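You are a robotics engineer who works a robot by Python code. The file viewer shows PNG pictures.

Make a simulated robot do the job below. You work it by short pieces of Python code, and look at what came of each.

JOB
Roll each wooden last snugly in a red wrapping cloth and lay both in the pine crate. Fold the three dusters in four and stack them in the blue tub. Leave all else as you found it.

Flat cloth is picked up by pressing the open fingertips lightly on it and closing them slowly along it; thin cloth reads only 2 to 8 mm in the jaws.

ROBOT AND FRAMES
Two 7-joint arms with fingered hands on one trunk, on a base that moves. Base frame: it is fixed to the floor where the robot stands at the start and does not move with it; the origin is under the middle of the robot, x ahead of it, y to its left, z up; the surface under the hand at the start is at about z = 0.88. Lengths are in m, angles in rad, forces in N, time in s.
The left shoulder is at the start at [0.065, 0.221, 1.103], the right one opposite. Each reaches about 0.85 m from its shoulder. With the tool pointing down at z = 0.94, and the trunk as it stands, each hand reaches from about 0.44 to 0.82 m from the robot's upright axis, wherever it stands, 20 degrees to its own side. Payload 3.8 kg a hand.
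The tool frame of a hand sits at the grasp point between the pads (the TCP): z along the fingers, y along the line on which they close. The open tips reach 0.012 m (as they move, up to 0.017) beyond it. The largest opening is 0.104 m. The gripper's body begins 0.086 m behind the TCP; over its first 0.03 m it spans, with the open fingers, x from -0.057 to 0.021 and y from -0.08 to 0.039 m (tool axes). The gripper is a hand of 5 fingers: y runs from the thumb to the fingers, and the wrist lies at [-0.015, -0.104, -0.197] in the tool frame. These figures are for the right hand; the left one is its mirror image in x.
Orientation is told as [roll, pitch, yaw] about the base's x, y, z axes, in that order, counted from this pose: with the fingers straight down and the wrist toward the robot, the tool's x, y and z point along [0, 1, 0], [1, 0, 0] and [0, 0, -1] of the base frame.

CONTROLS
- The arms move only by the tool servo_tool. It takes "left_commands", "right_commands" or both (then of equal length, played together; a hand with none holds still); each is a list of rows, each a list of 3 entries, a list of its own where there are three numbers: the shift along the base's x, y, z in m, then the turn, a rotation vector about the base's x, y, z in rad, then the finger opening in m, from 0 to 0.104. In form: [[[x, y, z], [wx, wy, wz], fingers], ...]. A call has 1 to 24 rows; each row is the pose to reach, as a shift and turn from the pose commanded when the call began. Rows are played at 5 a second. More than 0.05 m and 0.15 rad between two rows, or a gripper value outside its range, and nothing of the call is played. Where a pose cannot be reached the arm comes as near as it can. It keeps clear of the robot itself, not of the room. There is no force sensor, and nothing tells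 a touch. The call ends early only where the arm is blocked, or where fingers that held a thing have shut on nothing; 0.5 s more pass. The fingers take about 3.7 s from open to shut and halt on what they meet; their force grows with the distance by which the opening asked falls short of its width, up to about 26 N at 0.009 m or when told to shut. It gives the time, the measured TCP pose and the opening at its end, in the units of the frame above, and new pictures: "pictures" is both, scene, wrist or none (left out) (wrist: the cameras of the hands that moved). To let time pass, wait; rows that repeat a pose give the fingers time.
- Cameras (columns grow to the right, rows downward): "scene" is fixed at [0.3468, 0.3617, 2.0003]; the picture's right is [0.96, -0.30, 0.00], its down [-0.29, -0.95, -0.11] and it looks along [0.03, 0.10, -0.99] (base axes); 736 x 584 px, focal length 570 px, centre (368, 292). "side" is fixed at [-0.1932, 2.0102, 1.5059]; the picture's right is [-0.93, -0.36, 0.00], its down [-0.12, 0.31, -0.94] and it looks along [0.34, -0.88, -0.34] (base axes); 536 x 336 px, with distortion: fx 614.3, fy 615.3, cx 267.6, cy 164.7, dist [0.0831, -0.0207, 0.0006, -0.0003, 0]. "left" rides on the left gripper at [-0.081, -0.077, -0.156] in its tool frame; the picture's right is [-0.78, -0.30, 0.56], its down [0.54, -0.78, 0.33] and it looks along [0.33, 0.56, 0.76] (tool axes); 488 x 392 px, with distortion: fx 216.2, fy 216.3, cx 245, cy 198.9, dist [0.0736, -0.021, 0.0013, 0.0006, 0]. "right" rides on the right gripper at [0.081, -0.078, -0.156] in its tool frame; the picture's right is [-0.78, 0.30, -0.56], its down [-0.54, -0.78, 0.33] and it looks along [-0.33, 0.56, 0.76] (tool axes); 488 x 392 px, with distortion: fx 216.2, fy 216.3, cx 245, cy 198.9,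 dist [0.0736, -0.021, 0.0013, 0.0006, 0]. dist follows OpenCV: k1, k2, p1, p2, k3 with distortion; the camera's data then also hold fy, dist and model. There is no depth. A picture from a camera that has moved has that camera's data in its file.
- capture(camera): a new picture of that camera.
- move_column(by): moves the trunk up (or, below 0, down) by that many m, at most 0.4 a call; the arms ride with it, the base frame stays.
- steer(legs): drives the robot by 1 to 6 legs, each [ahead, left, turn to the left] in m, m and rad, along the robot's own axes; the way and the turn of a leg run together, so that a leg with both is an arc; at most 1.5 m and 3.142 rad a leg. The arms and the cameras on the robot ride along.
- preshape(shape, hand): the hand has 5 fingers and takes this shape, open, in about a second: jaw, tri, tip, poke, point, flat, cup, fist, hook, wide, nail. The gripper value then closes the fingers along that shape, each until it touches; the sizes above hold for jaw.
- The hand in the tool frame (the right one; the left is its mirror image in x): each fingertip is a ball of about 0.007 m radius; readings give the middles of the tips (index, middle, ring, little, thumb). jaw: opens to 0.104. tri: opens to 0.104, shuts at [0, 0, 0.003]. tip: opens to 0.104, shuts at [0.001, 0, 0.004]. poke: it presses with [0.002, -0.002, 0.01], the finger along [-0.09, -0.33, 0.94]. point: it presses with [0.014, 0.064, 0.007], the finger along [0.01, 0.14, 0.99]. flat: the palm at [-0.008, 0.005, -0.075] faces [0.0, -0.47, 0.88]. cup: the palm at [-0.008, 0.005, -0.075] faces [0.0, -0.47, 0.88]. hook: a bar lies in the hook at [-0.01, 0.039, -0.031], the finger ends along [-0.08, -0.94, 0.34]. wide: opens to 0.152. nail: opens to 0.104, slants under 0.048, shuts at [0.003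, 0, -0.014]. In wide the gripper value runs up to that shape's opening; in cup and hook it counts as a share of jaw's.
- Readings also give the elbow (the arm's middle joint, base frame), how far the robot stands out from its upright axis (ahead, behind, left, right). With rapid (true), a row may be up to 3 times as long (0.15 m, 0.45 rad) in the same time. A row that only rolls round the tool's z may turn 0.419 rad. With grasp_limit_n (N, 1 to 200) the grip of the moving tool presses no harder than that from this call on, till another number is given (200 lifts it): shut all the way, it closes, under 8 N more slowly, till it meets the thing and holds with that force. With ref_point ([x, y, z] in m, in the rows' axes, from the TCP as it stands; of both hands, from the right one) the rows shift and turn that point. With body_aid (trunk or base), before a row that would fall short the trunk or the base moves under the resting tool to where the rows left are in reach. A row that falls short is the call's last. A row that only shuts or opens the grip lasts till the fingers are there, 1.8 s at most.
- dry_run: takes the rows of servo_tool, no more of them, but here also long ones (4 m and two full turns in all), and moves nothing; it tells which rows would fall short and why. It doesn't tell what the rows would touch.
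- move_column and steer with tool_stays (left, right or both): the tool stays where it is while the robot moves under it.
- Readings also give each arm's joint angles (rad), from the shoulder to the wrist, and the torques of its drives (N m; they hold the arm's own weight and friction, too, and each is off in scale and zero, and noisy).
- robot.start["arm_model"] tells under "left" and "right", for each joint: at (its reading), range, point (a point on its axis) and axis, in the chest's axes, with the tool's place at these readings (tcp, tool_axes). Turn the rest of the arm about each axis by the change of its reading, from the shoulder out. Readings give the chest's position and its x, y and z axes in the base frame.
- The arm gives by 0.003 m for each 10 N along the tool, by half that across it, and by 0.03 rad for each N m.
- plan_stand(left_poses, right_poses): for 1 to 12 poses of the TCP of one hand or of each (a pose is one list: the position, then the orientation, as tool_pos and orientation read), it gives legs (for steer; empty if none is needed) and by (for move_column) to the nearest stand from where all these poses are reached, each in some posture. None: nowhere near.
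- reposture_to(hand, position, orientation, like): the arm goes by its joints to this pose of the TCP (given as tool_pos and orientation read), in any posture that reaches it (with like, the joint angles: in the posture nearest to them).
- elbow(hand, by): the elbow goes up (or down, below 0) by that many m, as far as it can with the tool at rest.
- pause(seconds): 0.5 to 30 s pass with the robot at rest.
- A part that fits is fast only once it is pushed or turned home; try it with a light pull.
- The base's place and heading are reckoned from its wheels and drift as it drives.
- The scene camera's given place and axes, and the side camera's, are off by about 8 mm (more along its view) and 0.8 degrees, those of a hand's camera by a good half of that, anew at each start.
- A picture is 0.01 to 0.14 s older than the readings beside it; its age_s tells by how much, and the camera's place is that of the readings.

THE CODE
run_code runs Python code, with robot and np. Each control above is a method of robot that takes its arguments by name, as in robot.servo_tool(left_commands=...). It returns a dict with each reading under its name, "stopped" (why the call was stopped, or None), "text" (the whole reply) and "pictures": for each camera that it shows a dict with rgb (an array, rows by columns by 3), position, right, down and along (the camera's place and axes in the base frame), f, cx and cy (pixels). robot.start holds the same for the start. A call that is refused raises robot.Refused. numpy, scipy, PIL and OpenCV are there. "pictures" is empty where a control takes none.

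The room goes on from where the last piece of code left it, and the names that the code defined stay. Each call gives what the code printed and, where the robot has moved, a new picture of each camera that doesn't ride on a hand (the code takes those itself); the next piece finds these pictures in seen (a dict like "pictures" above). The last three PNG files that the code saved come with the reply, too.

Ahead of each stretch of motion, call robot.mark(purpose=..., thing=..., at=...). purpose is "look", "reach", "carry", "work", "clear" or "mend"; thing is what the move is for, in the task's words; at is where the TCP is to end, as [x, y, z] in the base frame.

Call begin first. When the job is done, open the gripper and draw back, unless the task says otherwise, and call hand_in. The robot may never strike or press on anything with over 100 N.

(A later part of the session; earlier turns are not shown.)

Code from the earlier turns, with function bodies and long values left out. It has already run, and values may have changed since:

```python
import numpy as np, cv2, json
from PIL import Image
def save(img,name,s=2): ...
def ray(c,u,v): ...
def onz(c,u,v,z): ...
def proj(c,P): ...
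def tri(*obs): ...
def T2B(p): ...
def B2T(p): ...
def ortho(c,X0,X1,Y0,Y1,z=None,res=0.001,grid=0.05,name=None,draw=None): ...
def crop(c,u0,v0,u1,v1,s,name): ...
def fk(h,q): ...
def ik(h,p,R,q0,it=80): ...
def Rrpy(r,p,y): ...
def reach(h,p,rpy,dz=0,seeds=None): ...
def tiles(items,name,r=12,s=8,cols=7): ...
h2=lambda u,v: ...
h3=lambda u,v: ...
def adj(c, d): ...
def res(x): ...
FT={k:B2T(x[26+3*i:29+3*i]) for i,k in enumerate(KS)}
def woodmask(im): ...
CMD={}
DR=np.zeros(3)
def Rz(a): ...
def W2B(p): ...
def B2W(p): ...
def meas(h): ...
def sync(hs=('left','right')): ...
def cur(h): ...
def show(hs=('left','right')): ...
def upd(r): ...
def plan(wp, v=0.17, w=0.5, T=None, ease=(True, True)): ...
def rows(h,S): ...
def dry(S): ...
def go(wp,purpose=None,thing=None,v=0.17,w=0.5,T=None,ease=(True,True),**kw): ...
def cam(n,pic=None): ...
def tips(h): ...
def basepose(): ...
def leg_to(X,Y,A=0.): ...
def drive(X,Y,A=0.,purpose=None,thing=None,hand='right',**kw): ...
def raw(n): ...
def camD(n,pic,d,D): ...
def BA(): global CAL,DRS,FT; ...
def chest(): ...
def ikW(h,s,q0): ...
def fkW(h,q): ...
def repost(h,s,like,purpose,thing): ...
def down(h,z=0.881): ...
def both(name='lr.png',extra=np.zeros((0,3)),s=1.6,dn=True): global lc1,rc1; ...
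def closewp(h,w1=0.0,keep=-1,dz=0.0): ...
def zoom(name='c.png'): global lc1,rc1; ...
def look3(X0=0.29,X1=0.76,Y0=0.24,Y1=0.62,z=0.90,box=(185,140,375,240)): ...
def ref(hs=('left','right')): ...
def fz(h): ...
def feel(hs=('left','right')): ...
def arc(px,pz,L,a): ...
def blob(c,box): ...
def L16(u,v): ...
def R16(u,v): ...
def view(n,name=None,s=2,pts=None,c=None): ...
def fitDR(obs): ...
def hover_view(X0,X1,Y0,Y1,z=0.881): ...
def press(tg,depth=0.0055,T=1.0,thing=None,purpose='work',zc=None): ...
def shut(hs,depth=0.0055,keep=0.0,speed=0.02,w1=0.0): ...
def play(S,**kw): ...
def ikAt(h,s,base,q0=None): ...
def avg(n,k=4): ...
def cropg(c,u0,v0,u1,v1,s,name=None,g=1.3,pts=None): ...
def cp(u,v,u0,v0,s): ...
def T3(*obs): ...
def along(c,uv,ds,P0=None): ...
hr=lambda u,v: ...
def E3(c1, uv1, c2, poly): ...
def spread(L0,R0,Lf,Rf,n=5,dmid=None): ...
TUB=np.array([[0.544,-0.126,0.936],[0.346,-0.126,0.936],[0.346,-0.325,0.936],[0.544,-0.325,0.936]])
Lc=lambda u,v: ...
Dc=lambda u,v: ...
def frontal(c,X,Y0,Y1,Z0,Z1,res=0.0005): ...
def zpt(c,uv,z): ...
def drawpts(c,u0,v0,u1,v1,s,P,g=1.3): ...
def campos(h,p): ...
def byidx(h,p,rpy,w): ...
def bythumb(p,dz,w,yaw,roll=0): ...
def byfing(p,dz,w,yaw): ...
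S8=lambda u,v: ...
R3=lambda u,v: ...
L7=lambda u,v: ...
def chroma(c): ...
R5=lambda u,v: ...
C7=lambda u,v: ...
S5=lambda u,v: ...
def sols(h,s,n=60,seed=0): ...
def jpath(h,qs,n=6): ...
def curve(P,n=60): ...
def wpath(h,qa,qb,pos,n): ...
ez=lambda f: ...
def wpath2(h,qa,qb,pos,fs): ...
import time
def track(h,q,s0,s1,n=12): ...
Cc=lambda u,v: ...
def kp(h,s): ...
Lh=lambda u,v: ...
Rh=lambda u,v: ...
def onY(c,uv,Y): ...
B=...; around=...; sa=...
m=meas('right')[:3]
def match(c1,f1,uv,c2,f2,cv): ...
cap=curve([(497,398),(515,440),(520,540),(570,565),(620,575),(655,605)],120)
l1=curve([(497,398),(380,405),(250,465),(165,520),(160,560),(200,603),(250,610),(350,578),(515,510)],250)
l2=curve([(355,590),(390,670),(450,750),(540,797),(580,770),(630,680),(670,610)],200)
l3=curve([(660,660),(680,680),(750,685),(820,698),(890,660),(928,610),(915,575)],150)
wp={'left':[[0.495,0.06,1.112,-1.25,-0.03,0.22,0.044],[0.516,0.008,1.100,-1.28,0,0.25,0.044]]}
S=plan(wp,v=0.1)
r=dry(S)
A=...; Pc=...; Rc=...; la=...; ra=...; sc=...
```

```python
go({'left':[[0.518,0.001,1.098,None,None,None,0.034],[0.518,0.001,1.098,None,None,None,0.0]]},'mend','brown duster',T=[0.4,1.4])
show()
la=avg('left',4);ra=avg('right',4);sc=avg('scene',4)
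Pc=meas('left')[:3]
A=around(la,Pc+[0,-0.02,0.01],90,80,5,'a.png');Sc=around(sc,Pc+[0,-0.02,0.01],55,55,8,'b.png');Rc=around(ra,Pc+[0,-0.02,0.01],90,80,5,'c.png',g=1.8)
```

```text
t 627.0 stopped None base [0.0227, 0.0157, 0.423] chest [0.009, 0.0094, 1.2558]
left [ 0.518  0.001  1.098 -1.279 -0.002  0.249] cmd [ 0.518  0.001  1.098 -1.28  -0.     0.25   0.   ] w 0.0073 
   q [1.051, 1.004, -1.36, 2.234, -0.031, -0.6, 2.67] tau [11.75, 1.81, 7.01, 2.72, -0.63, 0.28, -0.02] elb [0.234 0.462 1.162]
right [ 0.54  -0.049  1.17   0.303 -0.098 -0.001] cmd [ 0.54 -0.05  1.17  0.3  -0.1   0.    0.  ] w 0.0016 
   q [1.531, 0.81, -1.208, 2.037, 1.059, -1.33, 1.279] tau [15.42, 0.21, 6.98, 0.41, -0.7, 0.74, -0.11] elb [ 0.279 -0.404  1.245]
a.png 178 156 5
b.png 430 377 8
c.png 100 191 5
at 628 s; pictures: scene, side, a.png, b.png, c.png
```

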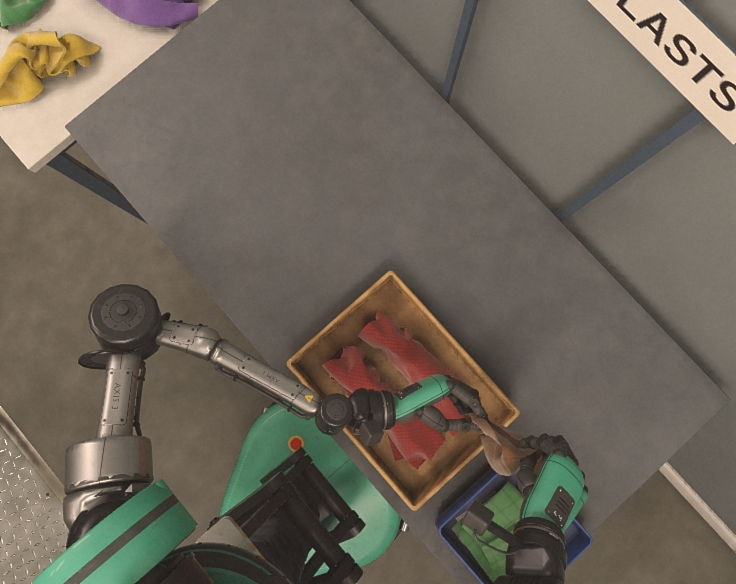

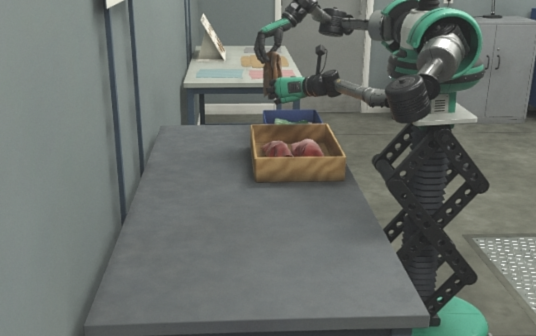

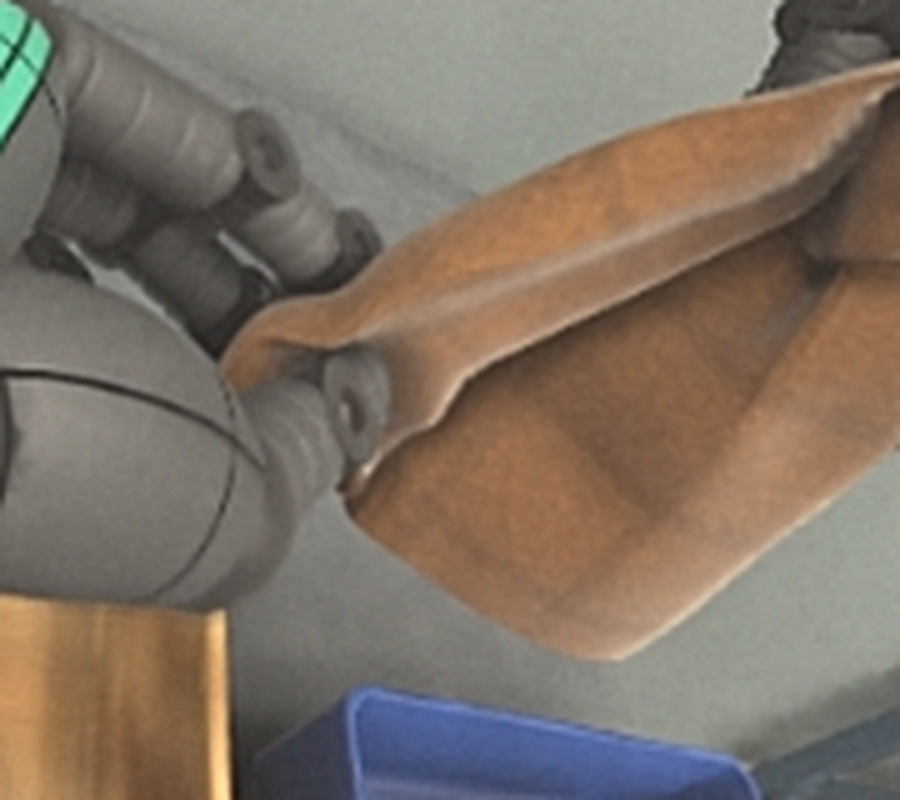

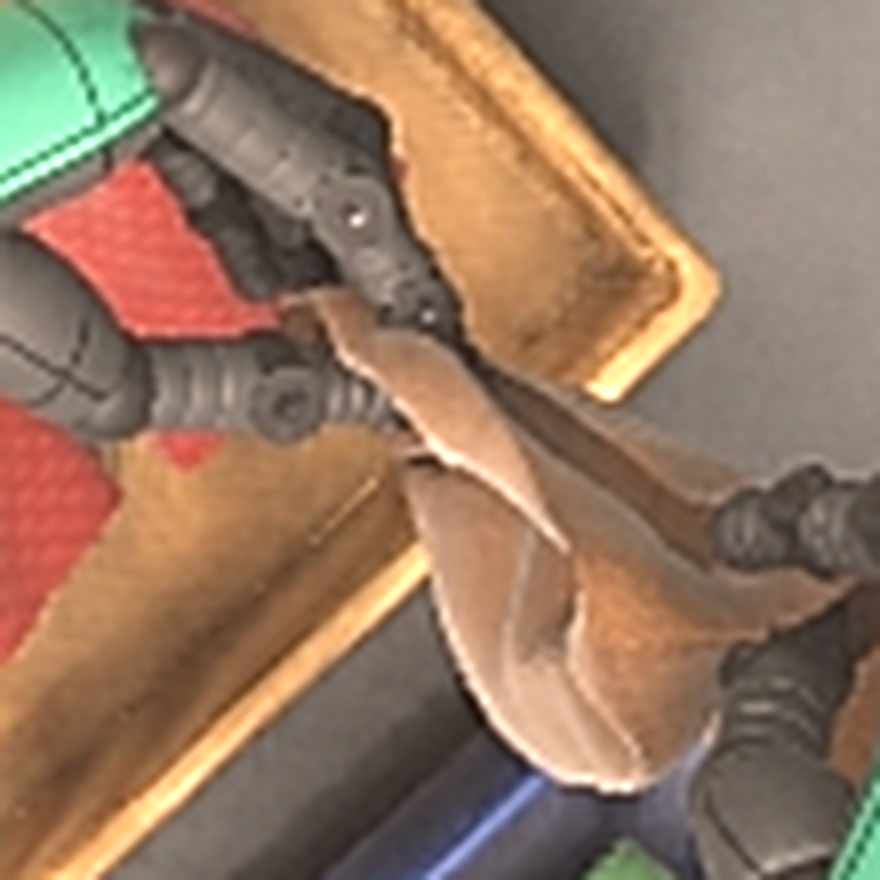

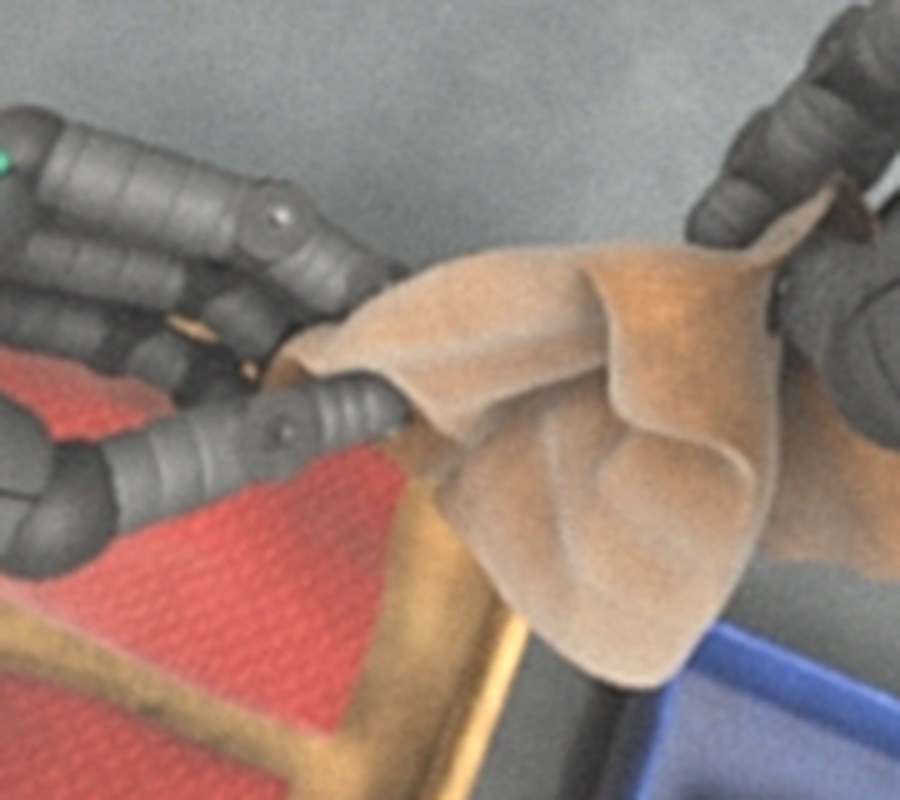

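```python
drive(0.04,0.53,-0.02,'mend','brown duster')
CMD['right'][2]=0.0;CMD['left'][2]=0.0
show()
both('lr.png',extra=np.r_[np.array([FT[k] for k in ('Cfl','Cfr','Cnl','Cnr')]),np.array(TUB)],s=2,dn=False)
sc=avg('scene',3);sa=avg('side',4)
PT=np.r_[tips('left')[[0,4]],tips('right')[[0,4]]]
Sc=around(sc,meas('right')[:3],80,80,6,'b.png',pts=PT);B=around(sa,meas('right')[:3],60,60,7,'c.png',pts=PT)
```

```text
leg [-0.014455343697002474, 0.5155586150834097, 0.0078056226852932405] None [ 0.041  0.516 -0.018]
t 631.5 stopped None base [-0.1969, 0.4667, 0.433] chest [-0.2104, 0.4537, 1.2555]
left [ 0.514  0.501  1.098 -1.278 -0.002  0.258] cmd [ 0.514  0.501  1.098 -1.278 -0.002  0.258  0.   ] w 0.0005 
   q [1.051, 1.004, -1.36, 2.234, -0.033, -0.6, 2.67] tau [11.89, 1.8, 7.55, 2.95, -0.68, 0.2, -0.02] elb [0.225 0.961 1.162]
right [ 0.537  0.451  1.17   0.304 -0.098  0.008] cmd [ 0.537  0.451  1.17   0.304 -0.098  0.008  0.   ] w 0.0016 
   q [1.531, 0.81, -1.208, 2.037, 1.059, -1.33, 1.278] tau [15.14, 0.26, 7.16, 0.68, -0.67, 0.87, -0.13] elb [0.279 0.094 1.245]
b.png 209 109 6
c.png 221 35 7
at 631 s; pictures: scene, side, lr.png, b.png, c.png
```

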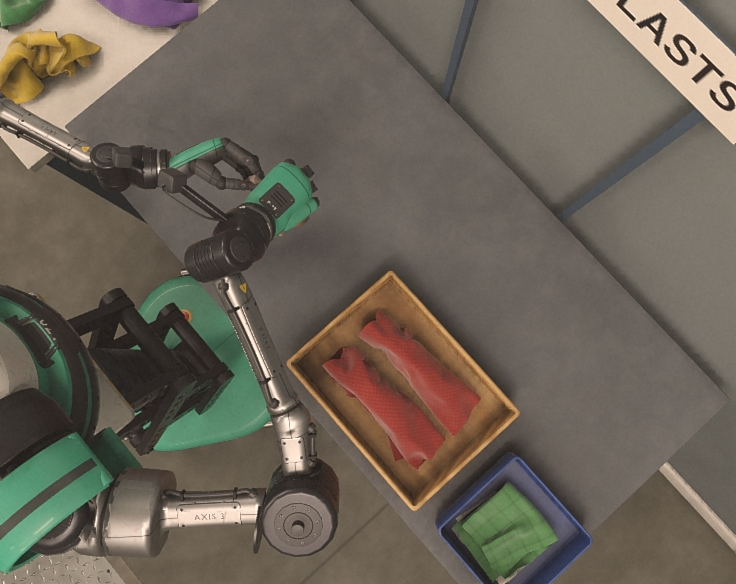

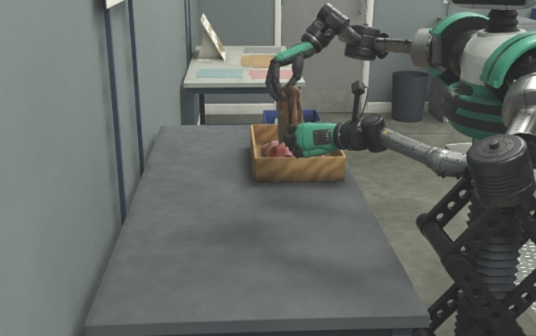

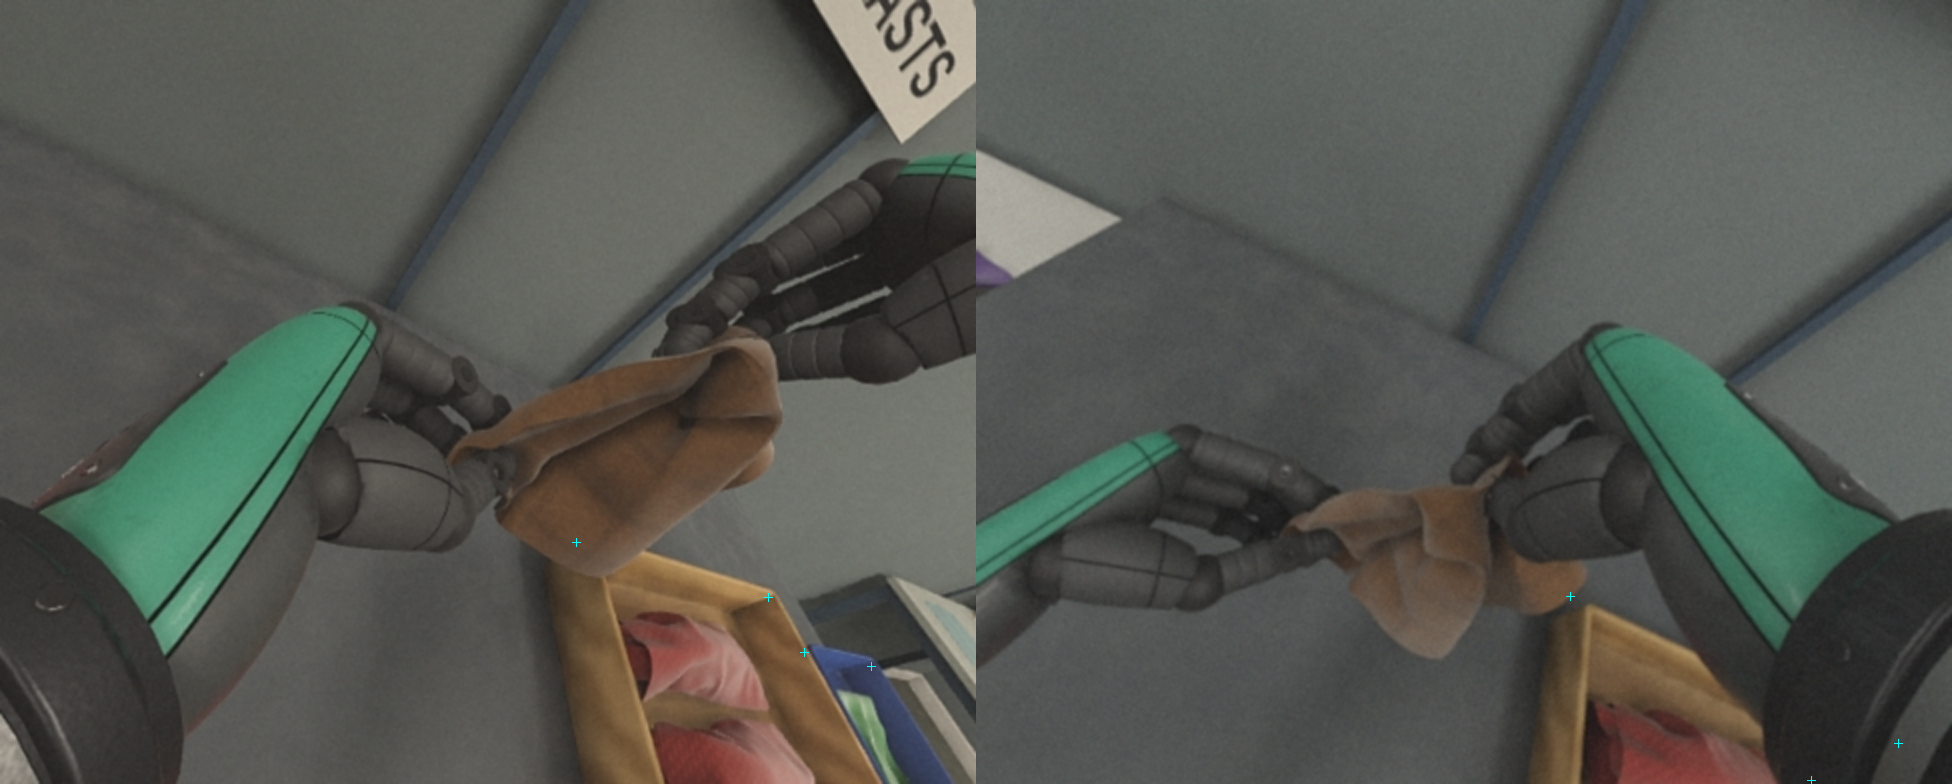

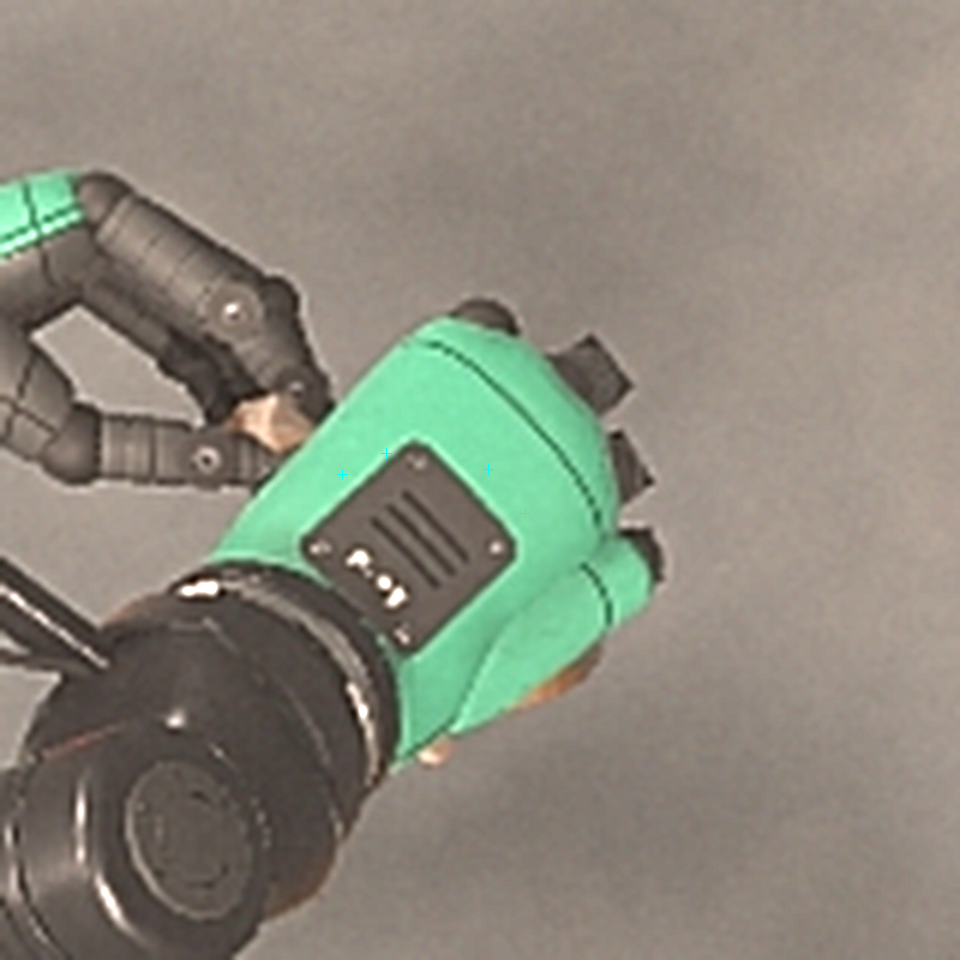

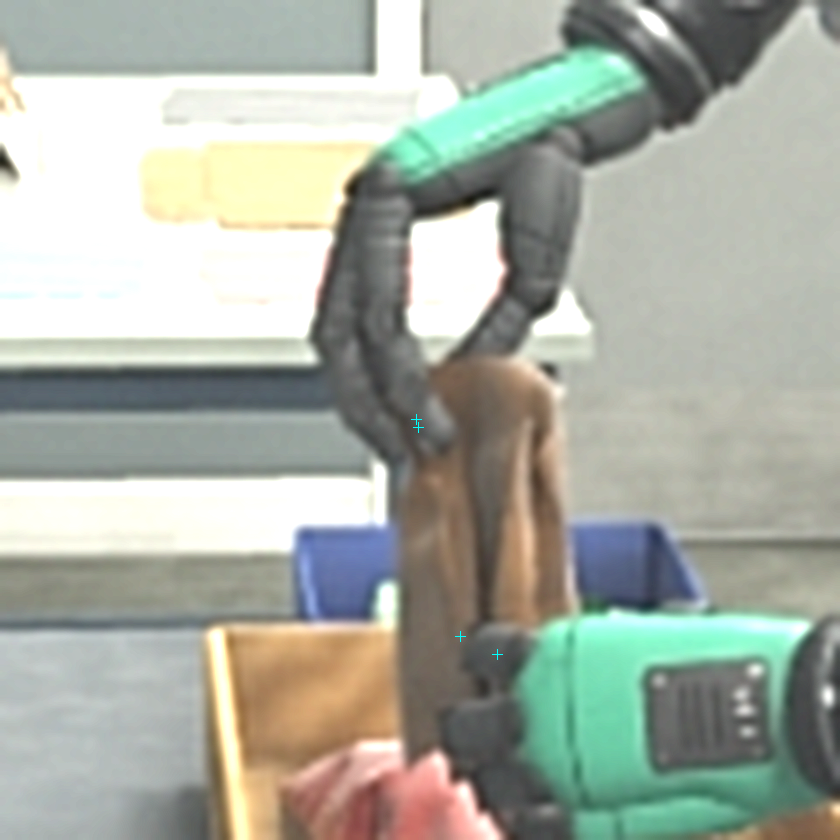

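```python
rl=raw('left');rr=raw('right')
DR[:]=[0.027,0.010,-0.003]
fitDR([('left',rl,h2(775,592),FT['Cfr']),('right',rr,hr(1588,606),FT['Cfl']),('left',rl,h2(813,646),TUB[0]),('left',rl,h2(872,657),TUB[3])])
sync();CMD['right'][2]=0.0;CMD['left'][2]=0.0
cL=cur('left');cR=cur('right');print(cL,cR)
Lf=np.array([0.52,0.58,1.26,-0.15,0.3,-0.5]);rel0=cR[:3]-cL[:3];rel1=np.array([0.008,-0.064,-0.058]);relm=np.array([0.02,-0.085,0.005])
wp={'left':[],'right':[]}
for f in (0.25,0.5,0.75,1.0):
    rel=rel0*(1-f)*(1-2*f)+relm*4*f*(1-f)+rel1*f*(2*f-1);rel*=0.088/np.linalg.norm(rel)
    p=cL[:3]+(Lf[:3]-cL[:3])*f;g=f**1.6;h_=1-(1-f)**1.8
    wp['left'].append(list(p)+list(cL[3:6]+(Lf[3:]-cL[3:6])*g));wp['right'].append(list(p+rel)+list(cR[3:6]+(np.array([1.25,0.0,0.2])-cR[3:6])*h_))
S=plan(wp,v=0.12)
print([round(float(np.linalg.norm(kp('left',a)[:3,None]-kp('right',b)[None,:3],axis=2).min()),3) for a,b in zip(S['left'],S['right'])])
print(np.linalg.norm(S['left'][:,:3]-S['right'][:,:3],axis=1))
r=dry(S)
```

```text
DR [ 0.01   0.037 -0.036] res [-0.6  1.2  1.2 -1.8 -2.   1.2  0.2  1.8 -0.   1.7 -4.1] base [ 0.041  0.543 -0.028]
[ 0.514  0.523  1.098 -1.278 -0.002  0.248  0.   ] [ 0.536  0.472  1.17   0.304 -0.098 -0.002  0.   ]
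[0.179, 0.193, 0.21, 0.226, 0.237, 0.246, 0.253, 0.255, 0.255, 0.253, 0.249, 0.242, 0.233, 0.221, 0.211, 0.203, 0.199]
[0.09  0.089 0.088 0.088 0.087 0.087 0.088 0.089 0.089 0.088 0.088 0.088 0.088 0.087 0.087 0.088 0.088]
DRY 17 every row is in reach
left fingertips at the last pose, as now bent (base frame): [[0.225, 0.703, 1.253], [0.218, 0.725, 1.256], [0.217, 0.742, 1.255], [0.223, 0.759, 1.264], [0.217, 0.711, 1.261]]
right fingertips at the last pose, as now bent (base frame): [[0.251, 0.665, 1.203], [0.262, 0.673, 1.188], [0.259, 0.658, 1.174], [0.271, 0.645, 1.164], [0.256, 0.658, 1.191]]
at 631 s; pictures: scene, side
```

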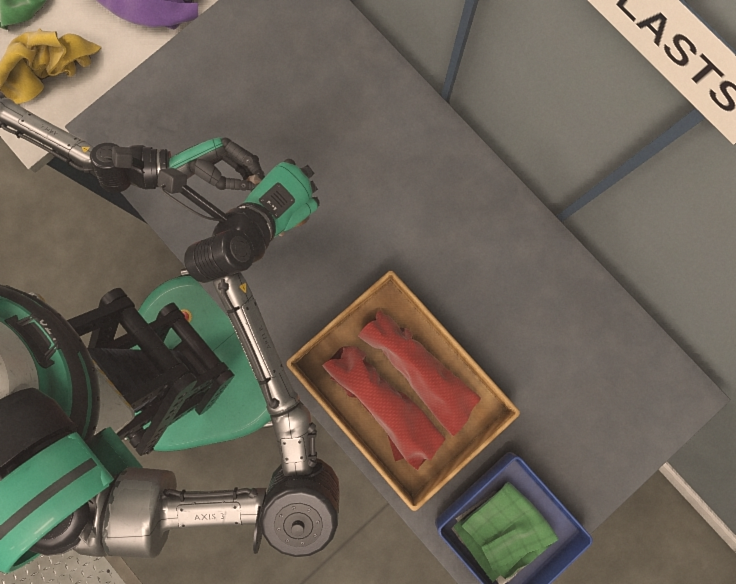

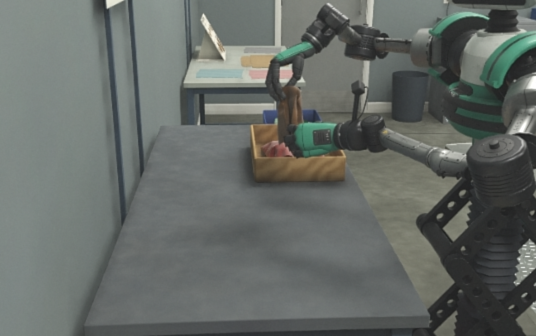

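```python
robot.mark(purpose='mend',thing='brown duster',at=W2B(S['left'][-1,:3]).tolist());ok=play(S);print(ok)
if ok:
    c=cur('right')
    go({'right':[[c[0],c[1],c[2]-0.002,1.25,0,0.2,0.022],[c[0]+0.002,c[1]-0.02,c[2]-0.012,1.25,0,0.2,0.042],[0.53,0.455,1.13,1.25,0,0.15,0.05],[0.525,0.45,1.06,1.25,0,0.1,0.05]]},'mend','brown duster',T=[0.8,0.7,0.7,0.7])
    time.sleep(2.5);show()
    la=avg('left',3);ra=avg('right',3);sa=avg('side',5);sc=avg('scene',3)
    both('lr.png',s=2,dn=False)
    PT=np.r_[tips('left')[[0,4]],tips('right')[[0,4]]]
    B=around(sa,[0.52,0.58,1.12],50,85,6,'b.png',pts=PT);Sc=around(sc,[0.52,0.55,1.12],90,90,5,'c.png',pts=PT)
```

```text
True
t 639.5 stopped None base [-0.197, 0.467, 0.433] chest [-0.2115, 0.4553, 1.256]
left [ 0.52   0.581  1.26  -0.152  0.299 -0.501] cmd [ 0.52  0.58  1.26 -0.15  0.3  -0.5   0.  ] w 0.0003 
   q [2.058, 0.562, -1.534, 1.457, 1.873, -1.506, 0.546] tau [15.92, 0.25, 7.23, -1.92, -0.05, 0.42, 0.03] elb [0.309 0.884 1.367]
right [0.525 0.452 1.06  1.253 0.    0.101] cmd [0.525 0.45  1.06  1.25  0.    0.1   0.05 ] w 0.0497 
   q [0.651, 1.037, -0.848, 1.874, 2.08, -0.417, 0.356] tau [13.09, 5.14, 6.7, 4.0, 0.2, 0.87, -0.11] elb [0.163 0.074 1.128]
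b.png 242 44 6
c.png 155 70 5
at 645 s; pictures: scene, side, lr.png, b.png, c.png
```

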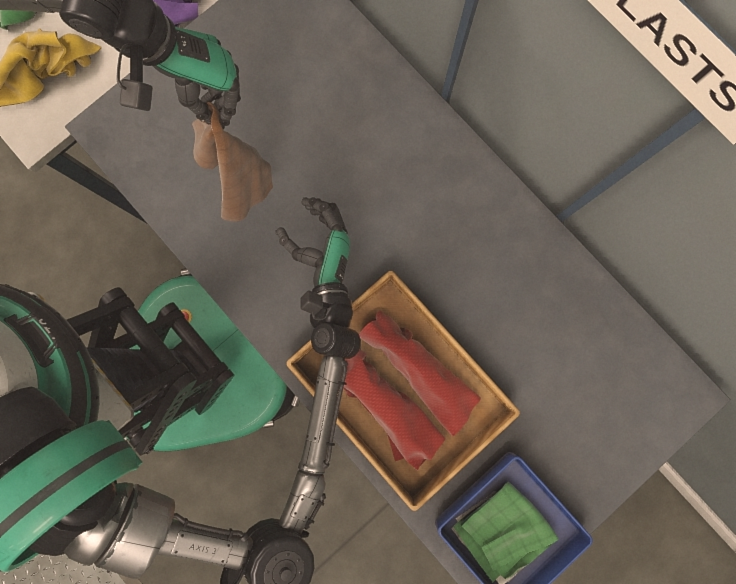

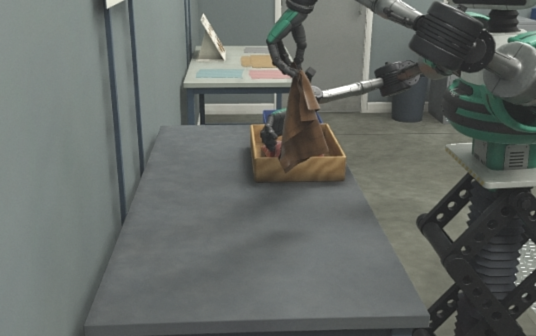

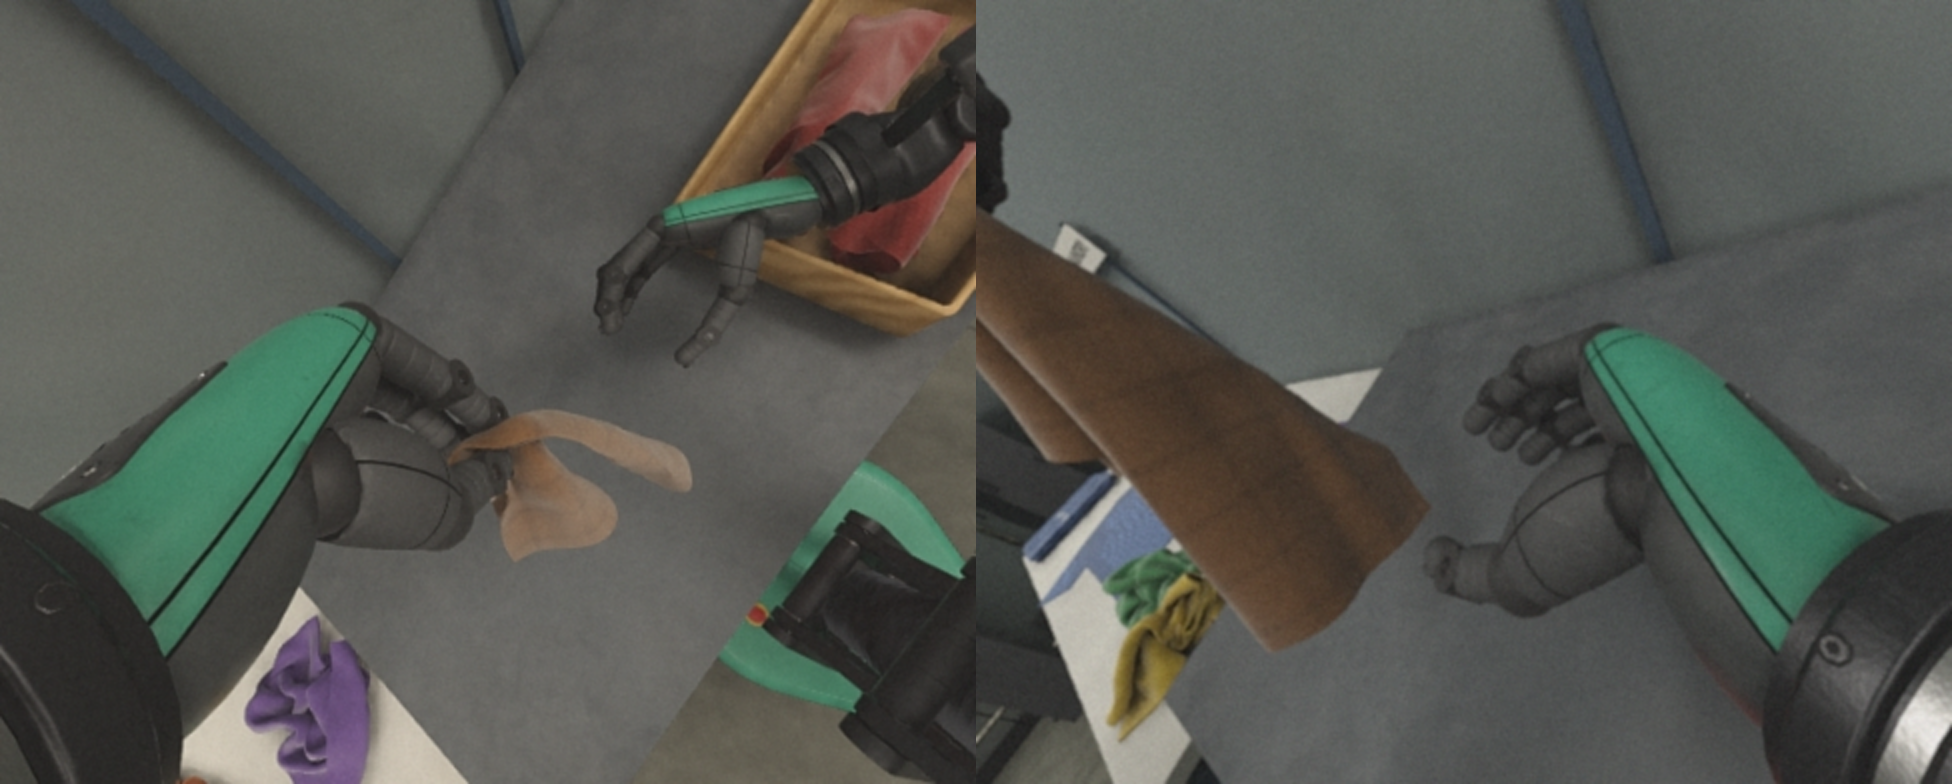

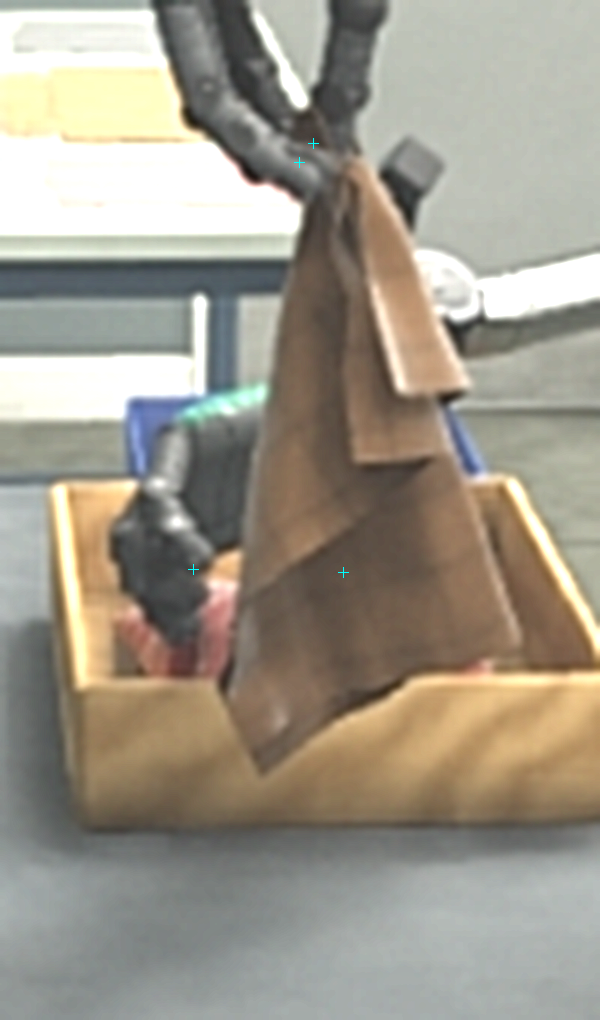

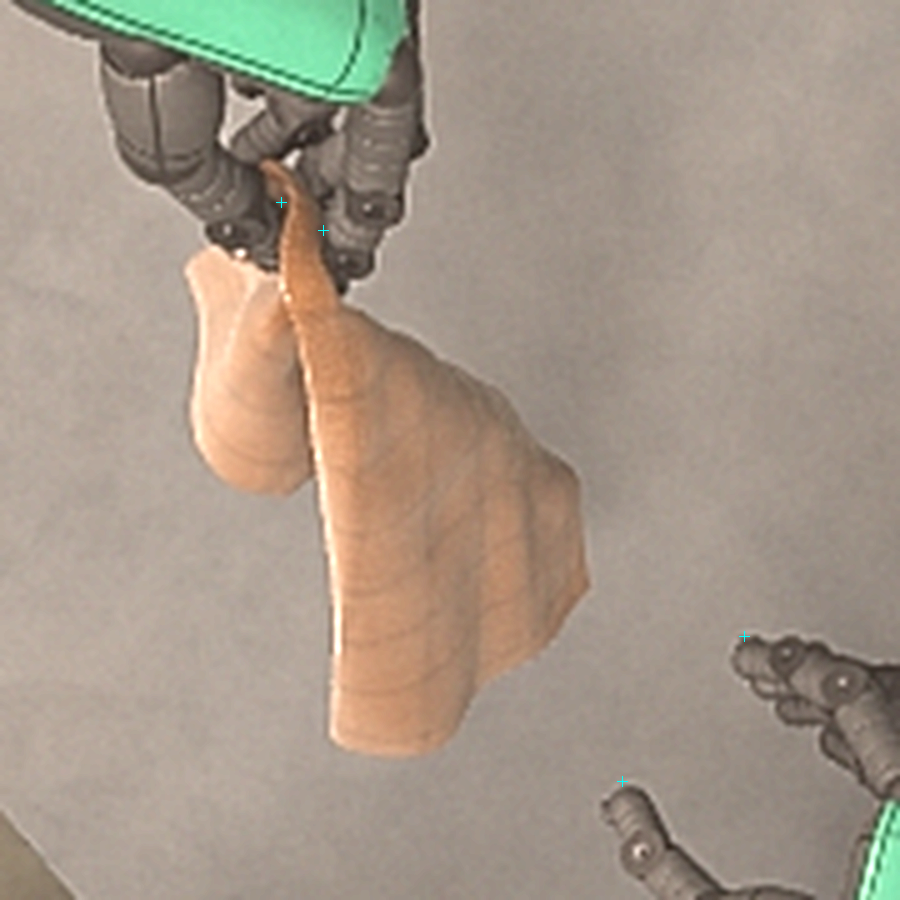

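```python
Image.fromarray(np.hstack([cropg(la,235,185,365,295,6,g=1.5),cropg(ra,100,215,250,325+0,6,g=2.2)[:, :900]])).save('a.png')
cropg(ra,90,195,260,345,6,'c.png',g=2.3)
print('N',T3((ra,hr(1275,650)),(sa,B(520,655))),T3((ra,hr(1275,650)),(la,h2(688,490))),T3((ra,hr(1275,650)),(sc,Sc(340,748))))
print('free bottom',T3((ra,hr(1431,511)),(sa,B(262,775)),(sc,Sc(590,585))))
print('top corner',T3((la,h2(516,560)),(sa,B(395,393))),T3((la,h2(516,560)),(sc,Sc(187,265))))
print(meas('left'),meas('right'))
```

```text
N (array([0.434, 0.537, 1.049]), array([0.004, 0.004])) (array([0.436, 0.536, 1.049]), array([0.001, 0.001])) (array([0.433, 0.525, 1.055]), array([0.006, 0.006]))
free bottom (array([0.532, 0.531, 0.999]), array([0.002, 0.001, 0.001]))
top corner (array([0.497, 0.627, 1.18 ]), array([0.003, 0.003])) (array([0.496, 0.624, 1.183]), array([0.003, 0.003]))
[ 0.52   0.581  1.26  -0.152  0.299 -0.501] [0.525 0.452 1.06  1.253 0.    0.101]
at 645 s; pictures: a.png, c.png
```

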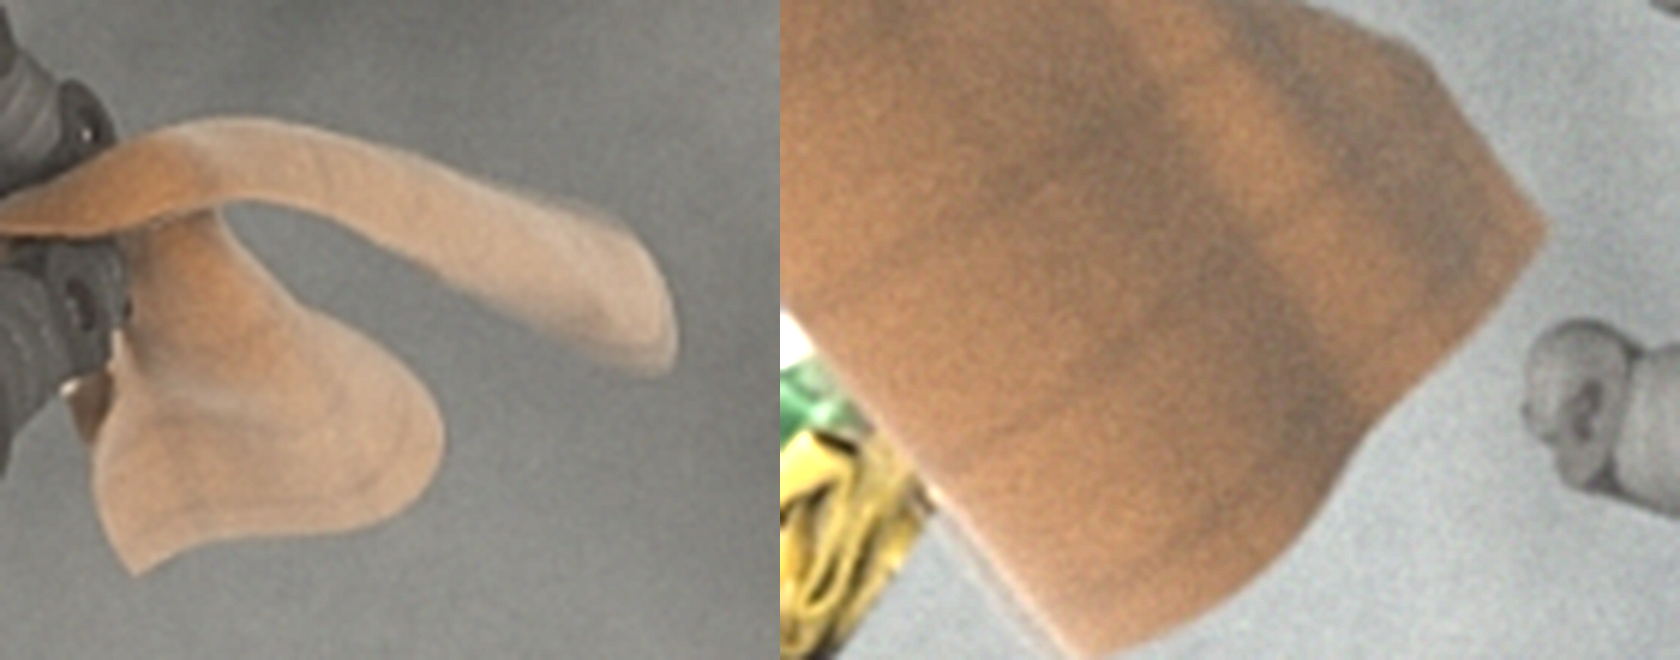

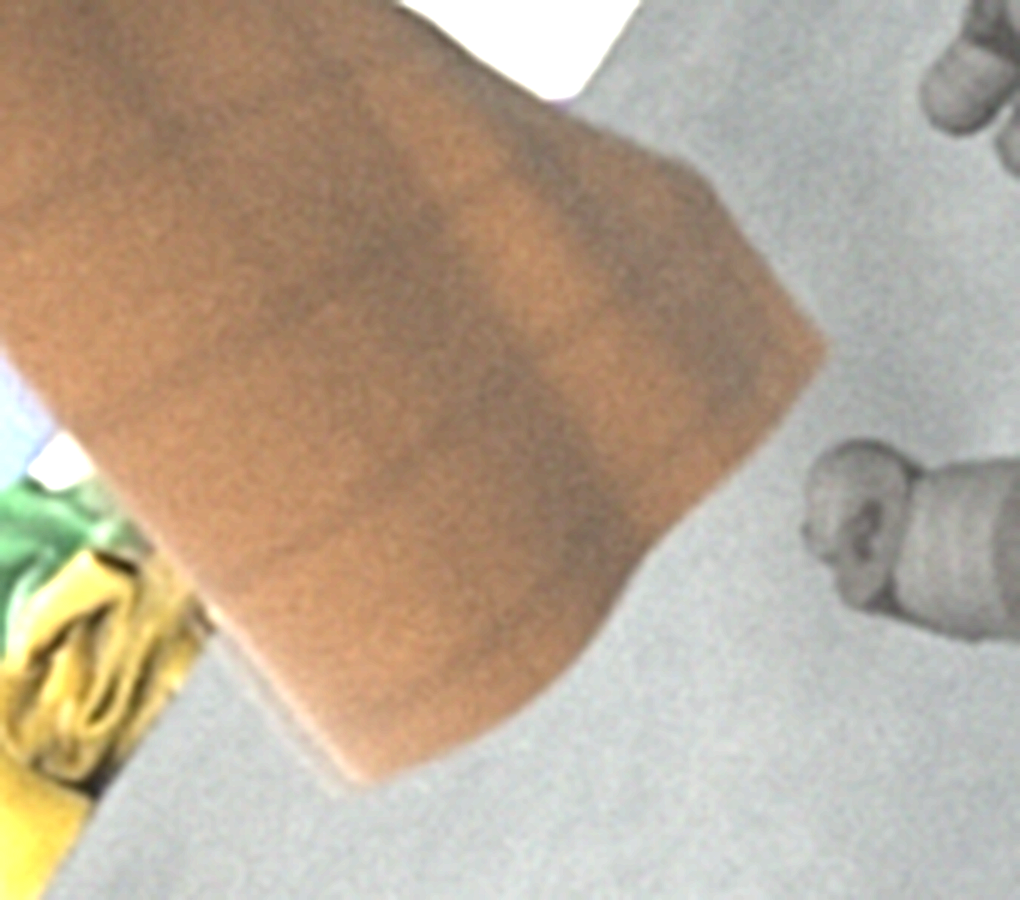

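```python
wp={'left':[[0.57,0.60,1.245,-0.15,0.28,-0.1],[0.605,0.61,1.225,-0.15,0.25,0.3]],'right':[[0.527,0.45,1.055,1.22,0,-0.4,0.05],[0.53,0.465,1.05,1.19,0,-0.9,0.048]]}
S=plan(wp,T=[1.3,1.3]);r=dry(S)
if 'every row' in r['text']:
    robot.mark(purpose='mend',thing='brown duster',at=W2B(S['right'][-1,:3]).tolist());print(play(S))
    time.sleep(3);show()
    la=avg('left',3);ra=avg('right',3);sa=avg('side',5);sc=avg('scene',3)
    Pc=np.array([0.575,0.515,1.02]);PT=np.r_[tips('right')[[0,1,4]],[meas('right')[:3]]]
    A=around(la,Pc,70,70,6,'a.png',pts=PT);B=around(sa,Pc+[0,0,0.03],50,65,7,'b.png',pts=PT);Rc=around(ra,Pc,90,90,5,'c.png',g=2.0,pts=PT)
```

```text
DRY 13 every row is in reach
left fingertips at the last pose, as now bent (base frame): [[0.293, 0.78, 1.217], [0.273, 0.789, 1.222], [0.259, 0.8, 1.22], [0.252, 0.816, 1.229], [0.282, 0.78, 1.226]]
right fingertips at the last pose, as now bent (base frame): [[0.305, 0.609, 1.054], [0.303, 0.603, 1.038], [0.3, 0.593, 1.024], [0.294, 0.578, 1.014], [0.246, 0.633, 1.049]]
True
t 648.0 stopped None base [-0.197, 0.467, 0.433] chest [-0.2114, 0.4556, 1.2558]
left [ 0.605  0.612  1.225 -0.15   0.251  0.298] cmd [ 0.605  0.61   1.225 -0.15   0.25   0.3    0.   ] w 0.0 
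   q [2.082, 0.501, -1.716, 1.349, 1.634, -1.47, 1.229] tau [17.3, 0.24, 6.8, -2.17, -0.43, 0.38, 0.1] elb [0.314 0.867 1.372]
right [ 0.53   0.467  1.05   1.192  0.002 -0.899] cmd [ 0.53   0.465  1.05   1.19   0.    -0.9    0.048] w 0.0489 
   q [0.093, 0.354, -0.59, 2.265, -0.485, -1.098, 2.098] tau [8.63, 0.24, 1.54, 7.61, -0.68, 1.08, -0.12] elb [0.092 0.23  0.976]
a.png 282 182 6
b.png 216 85 7
c.png 117 172 5
at 652 s; pictures: scene, side, a.png, b.png, c.png
```

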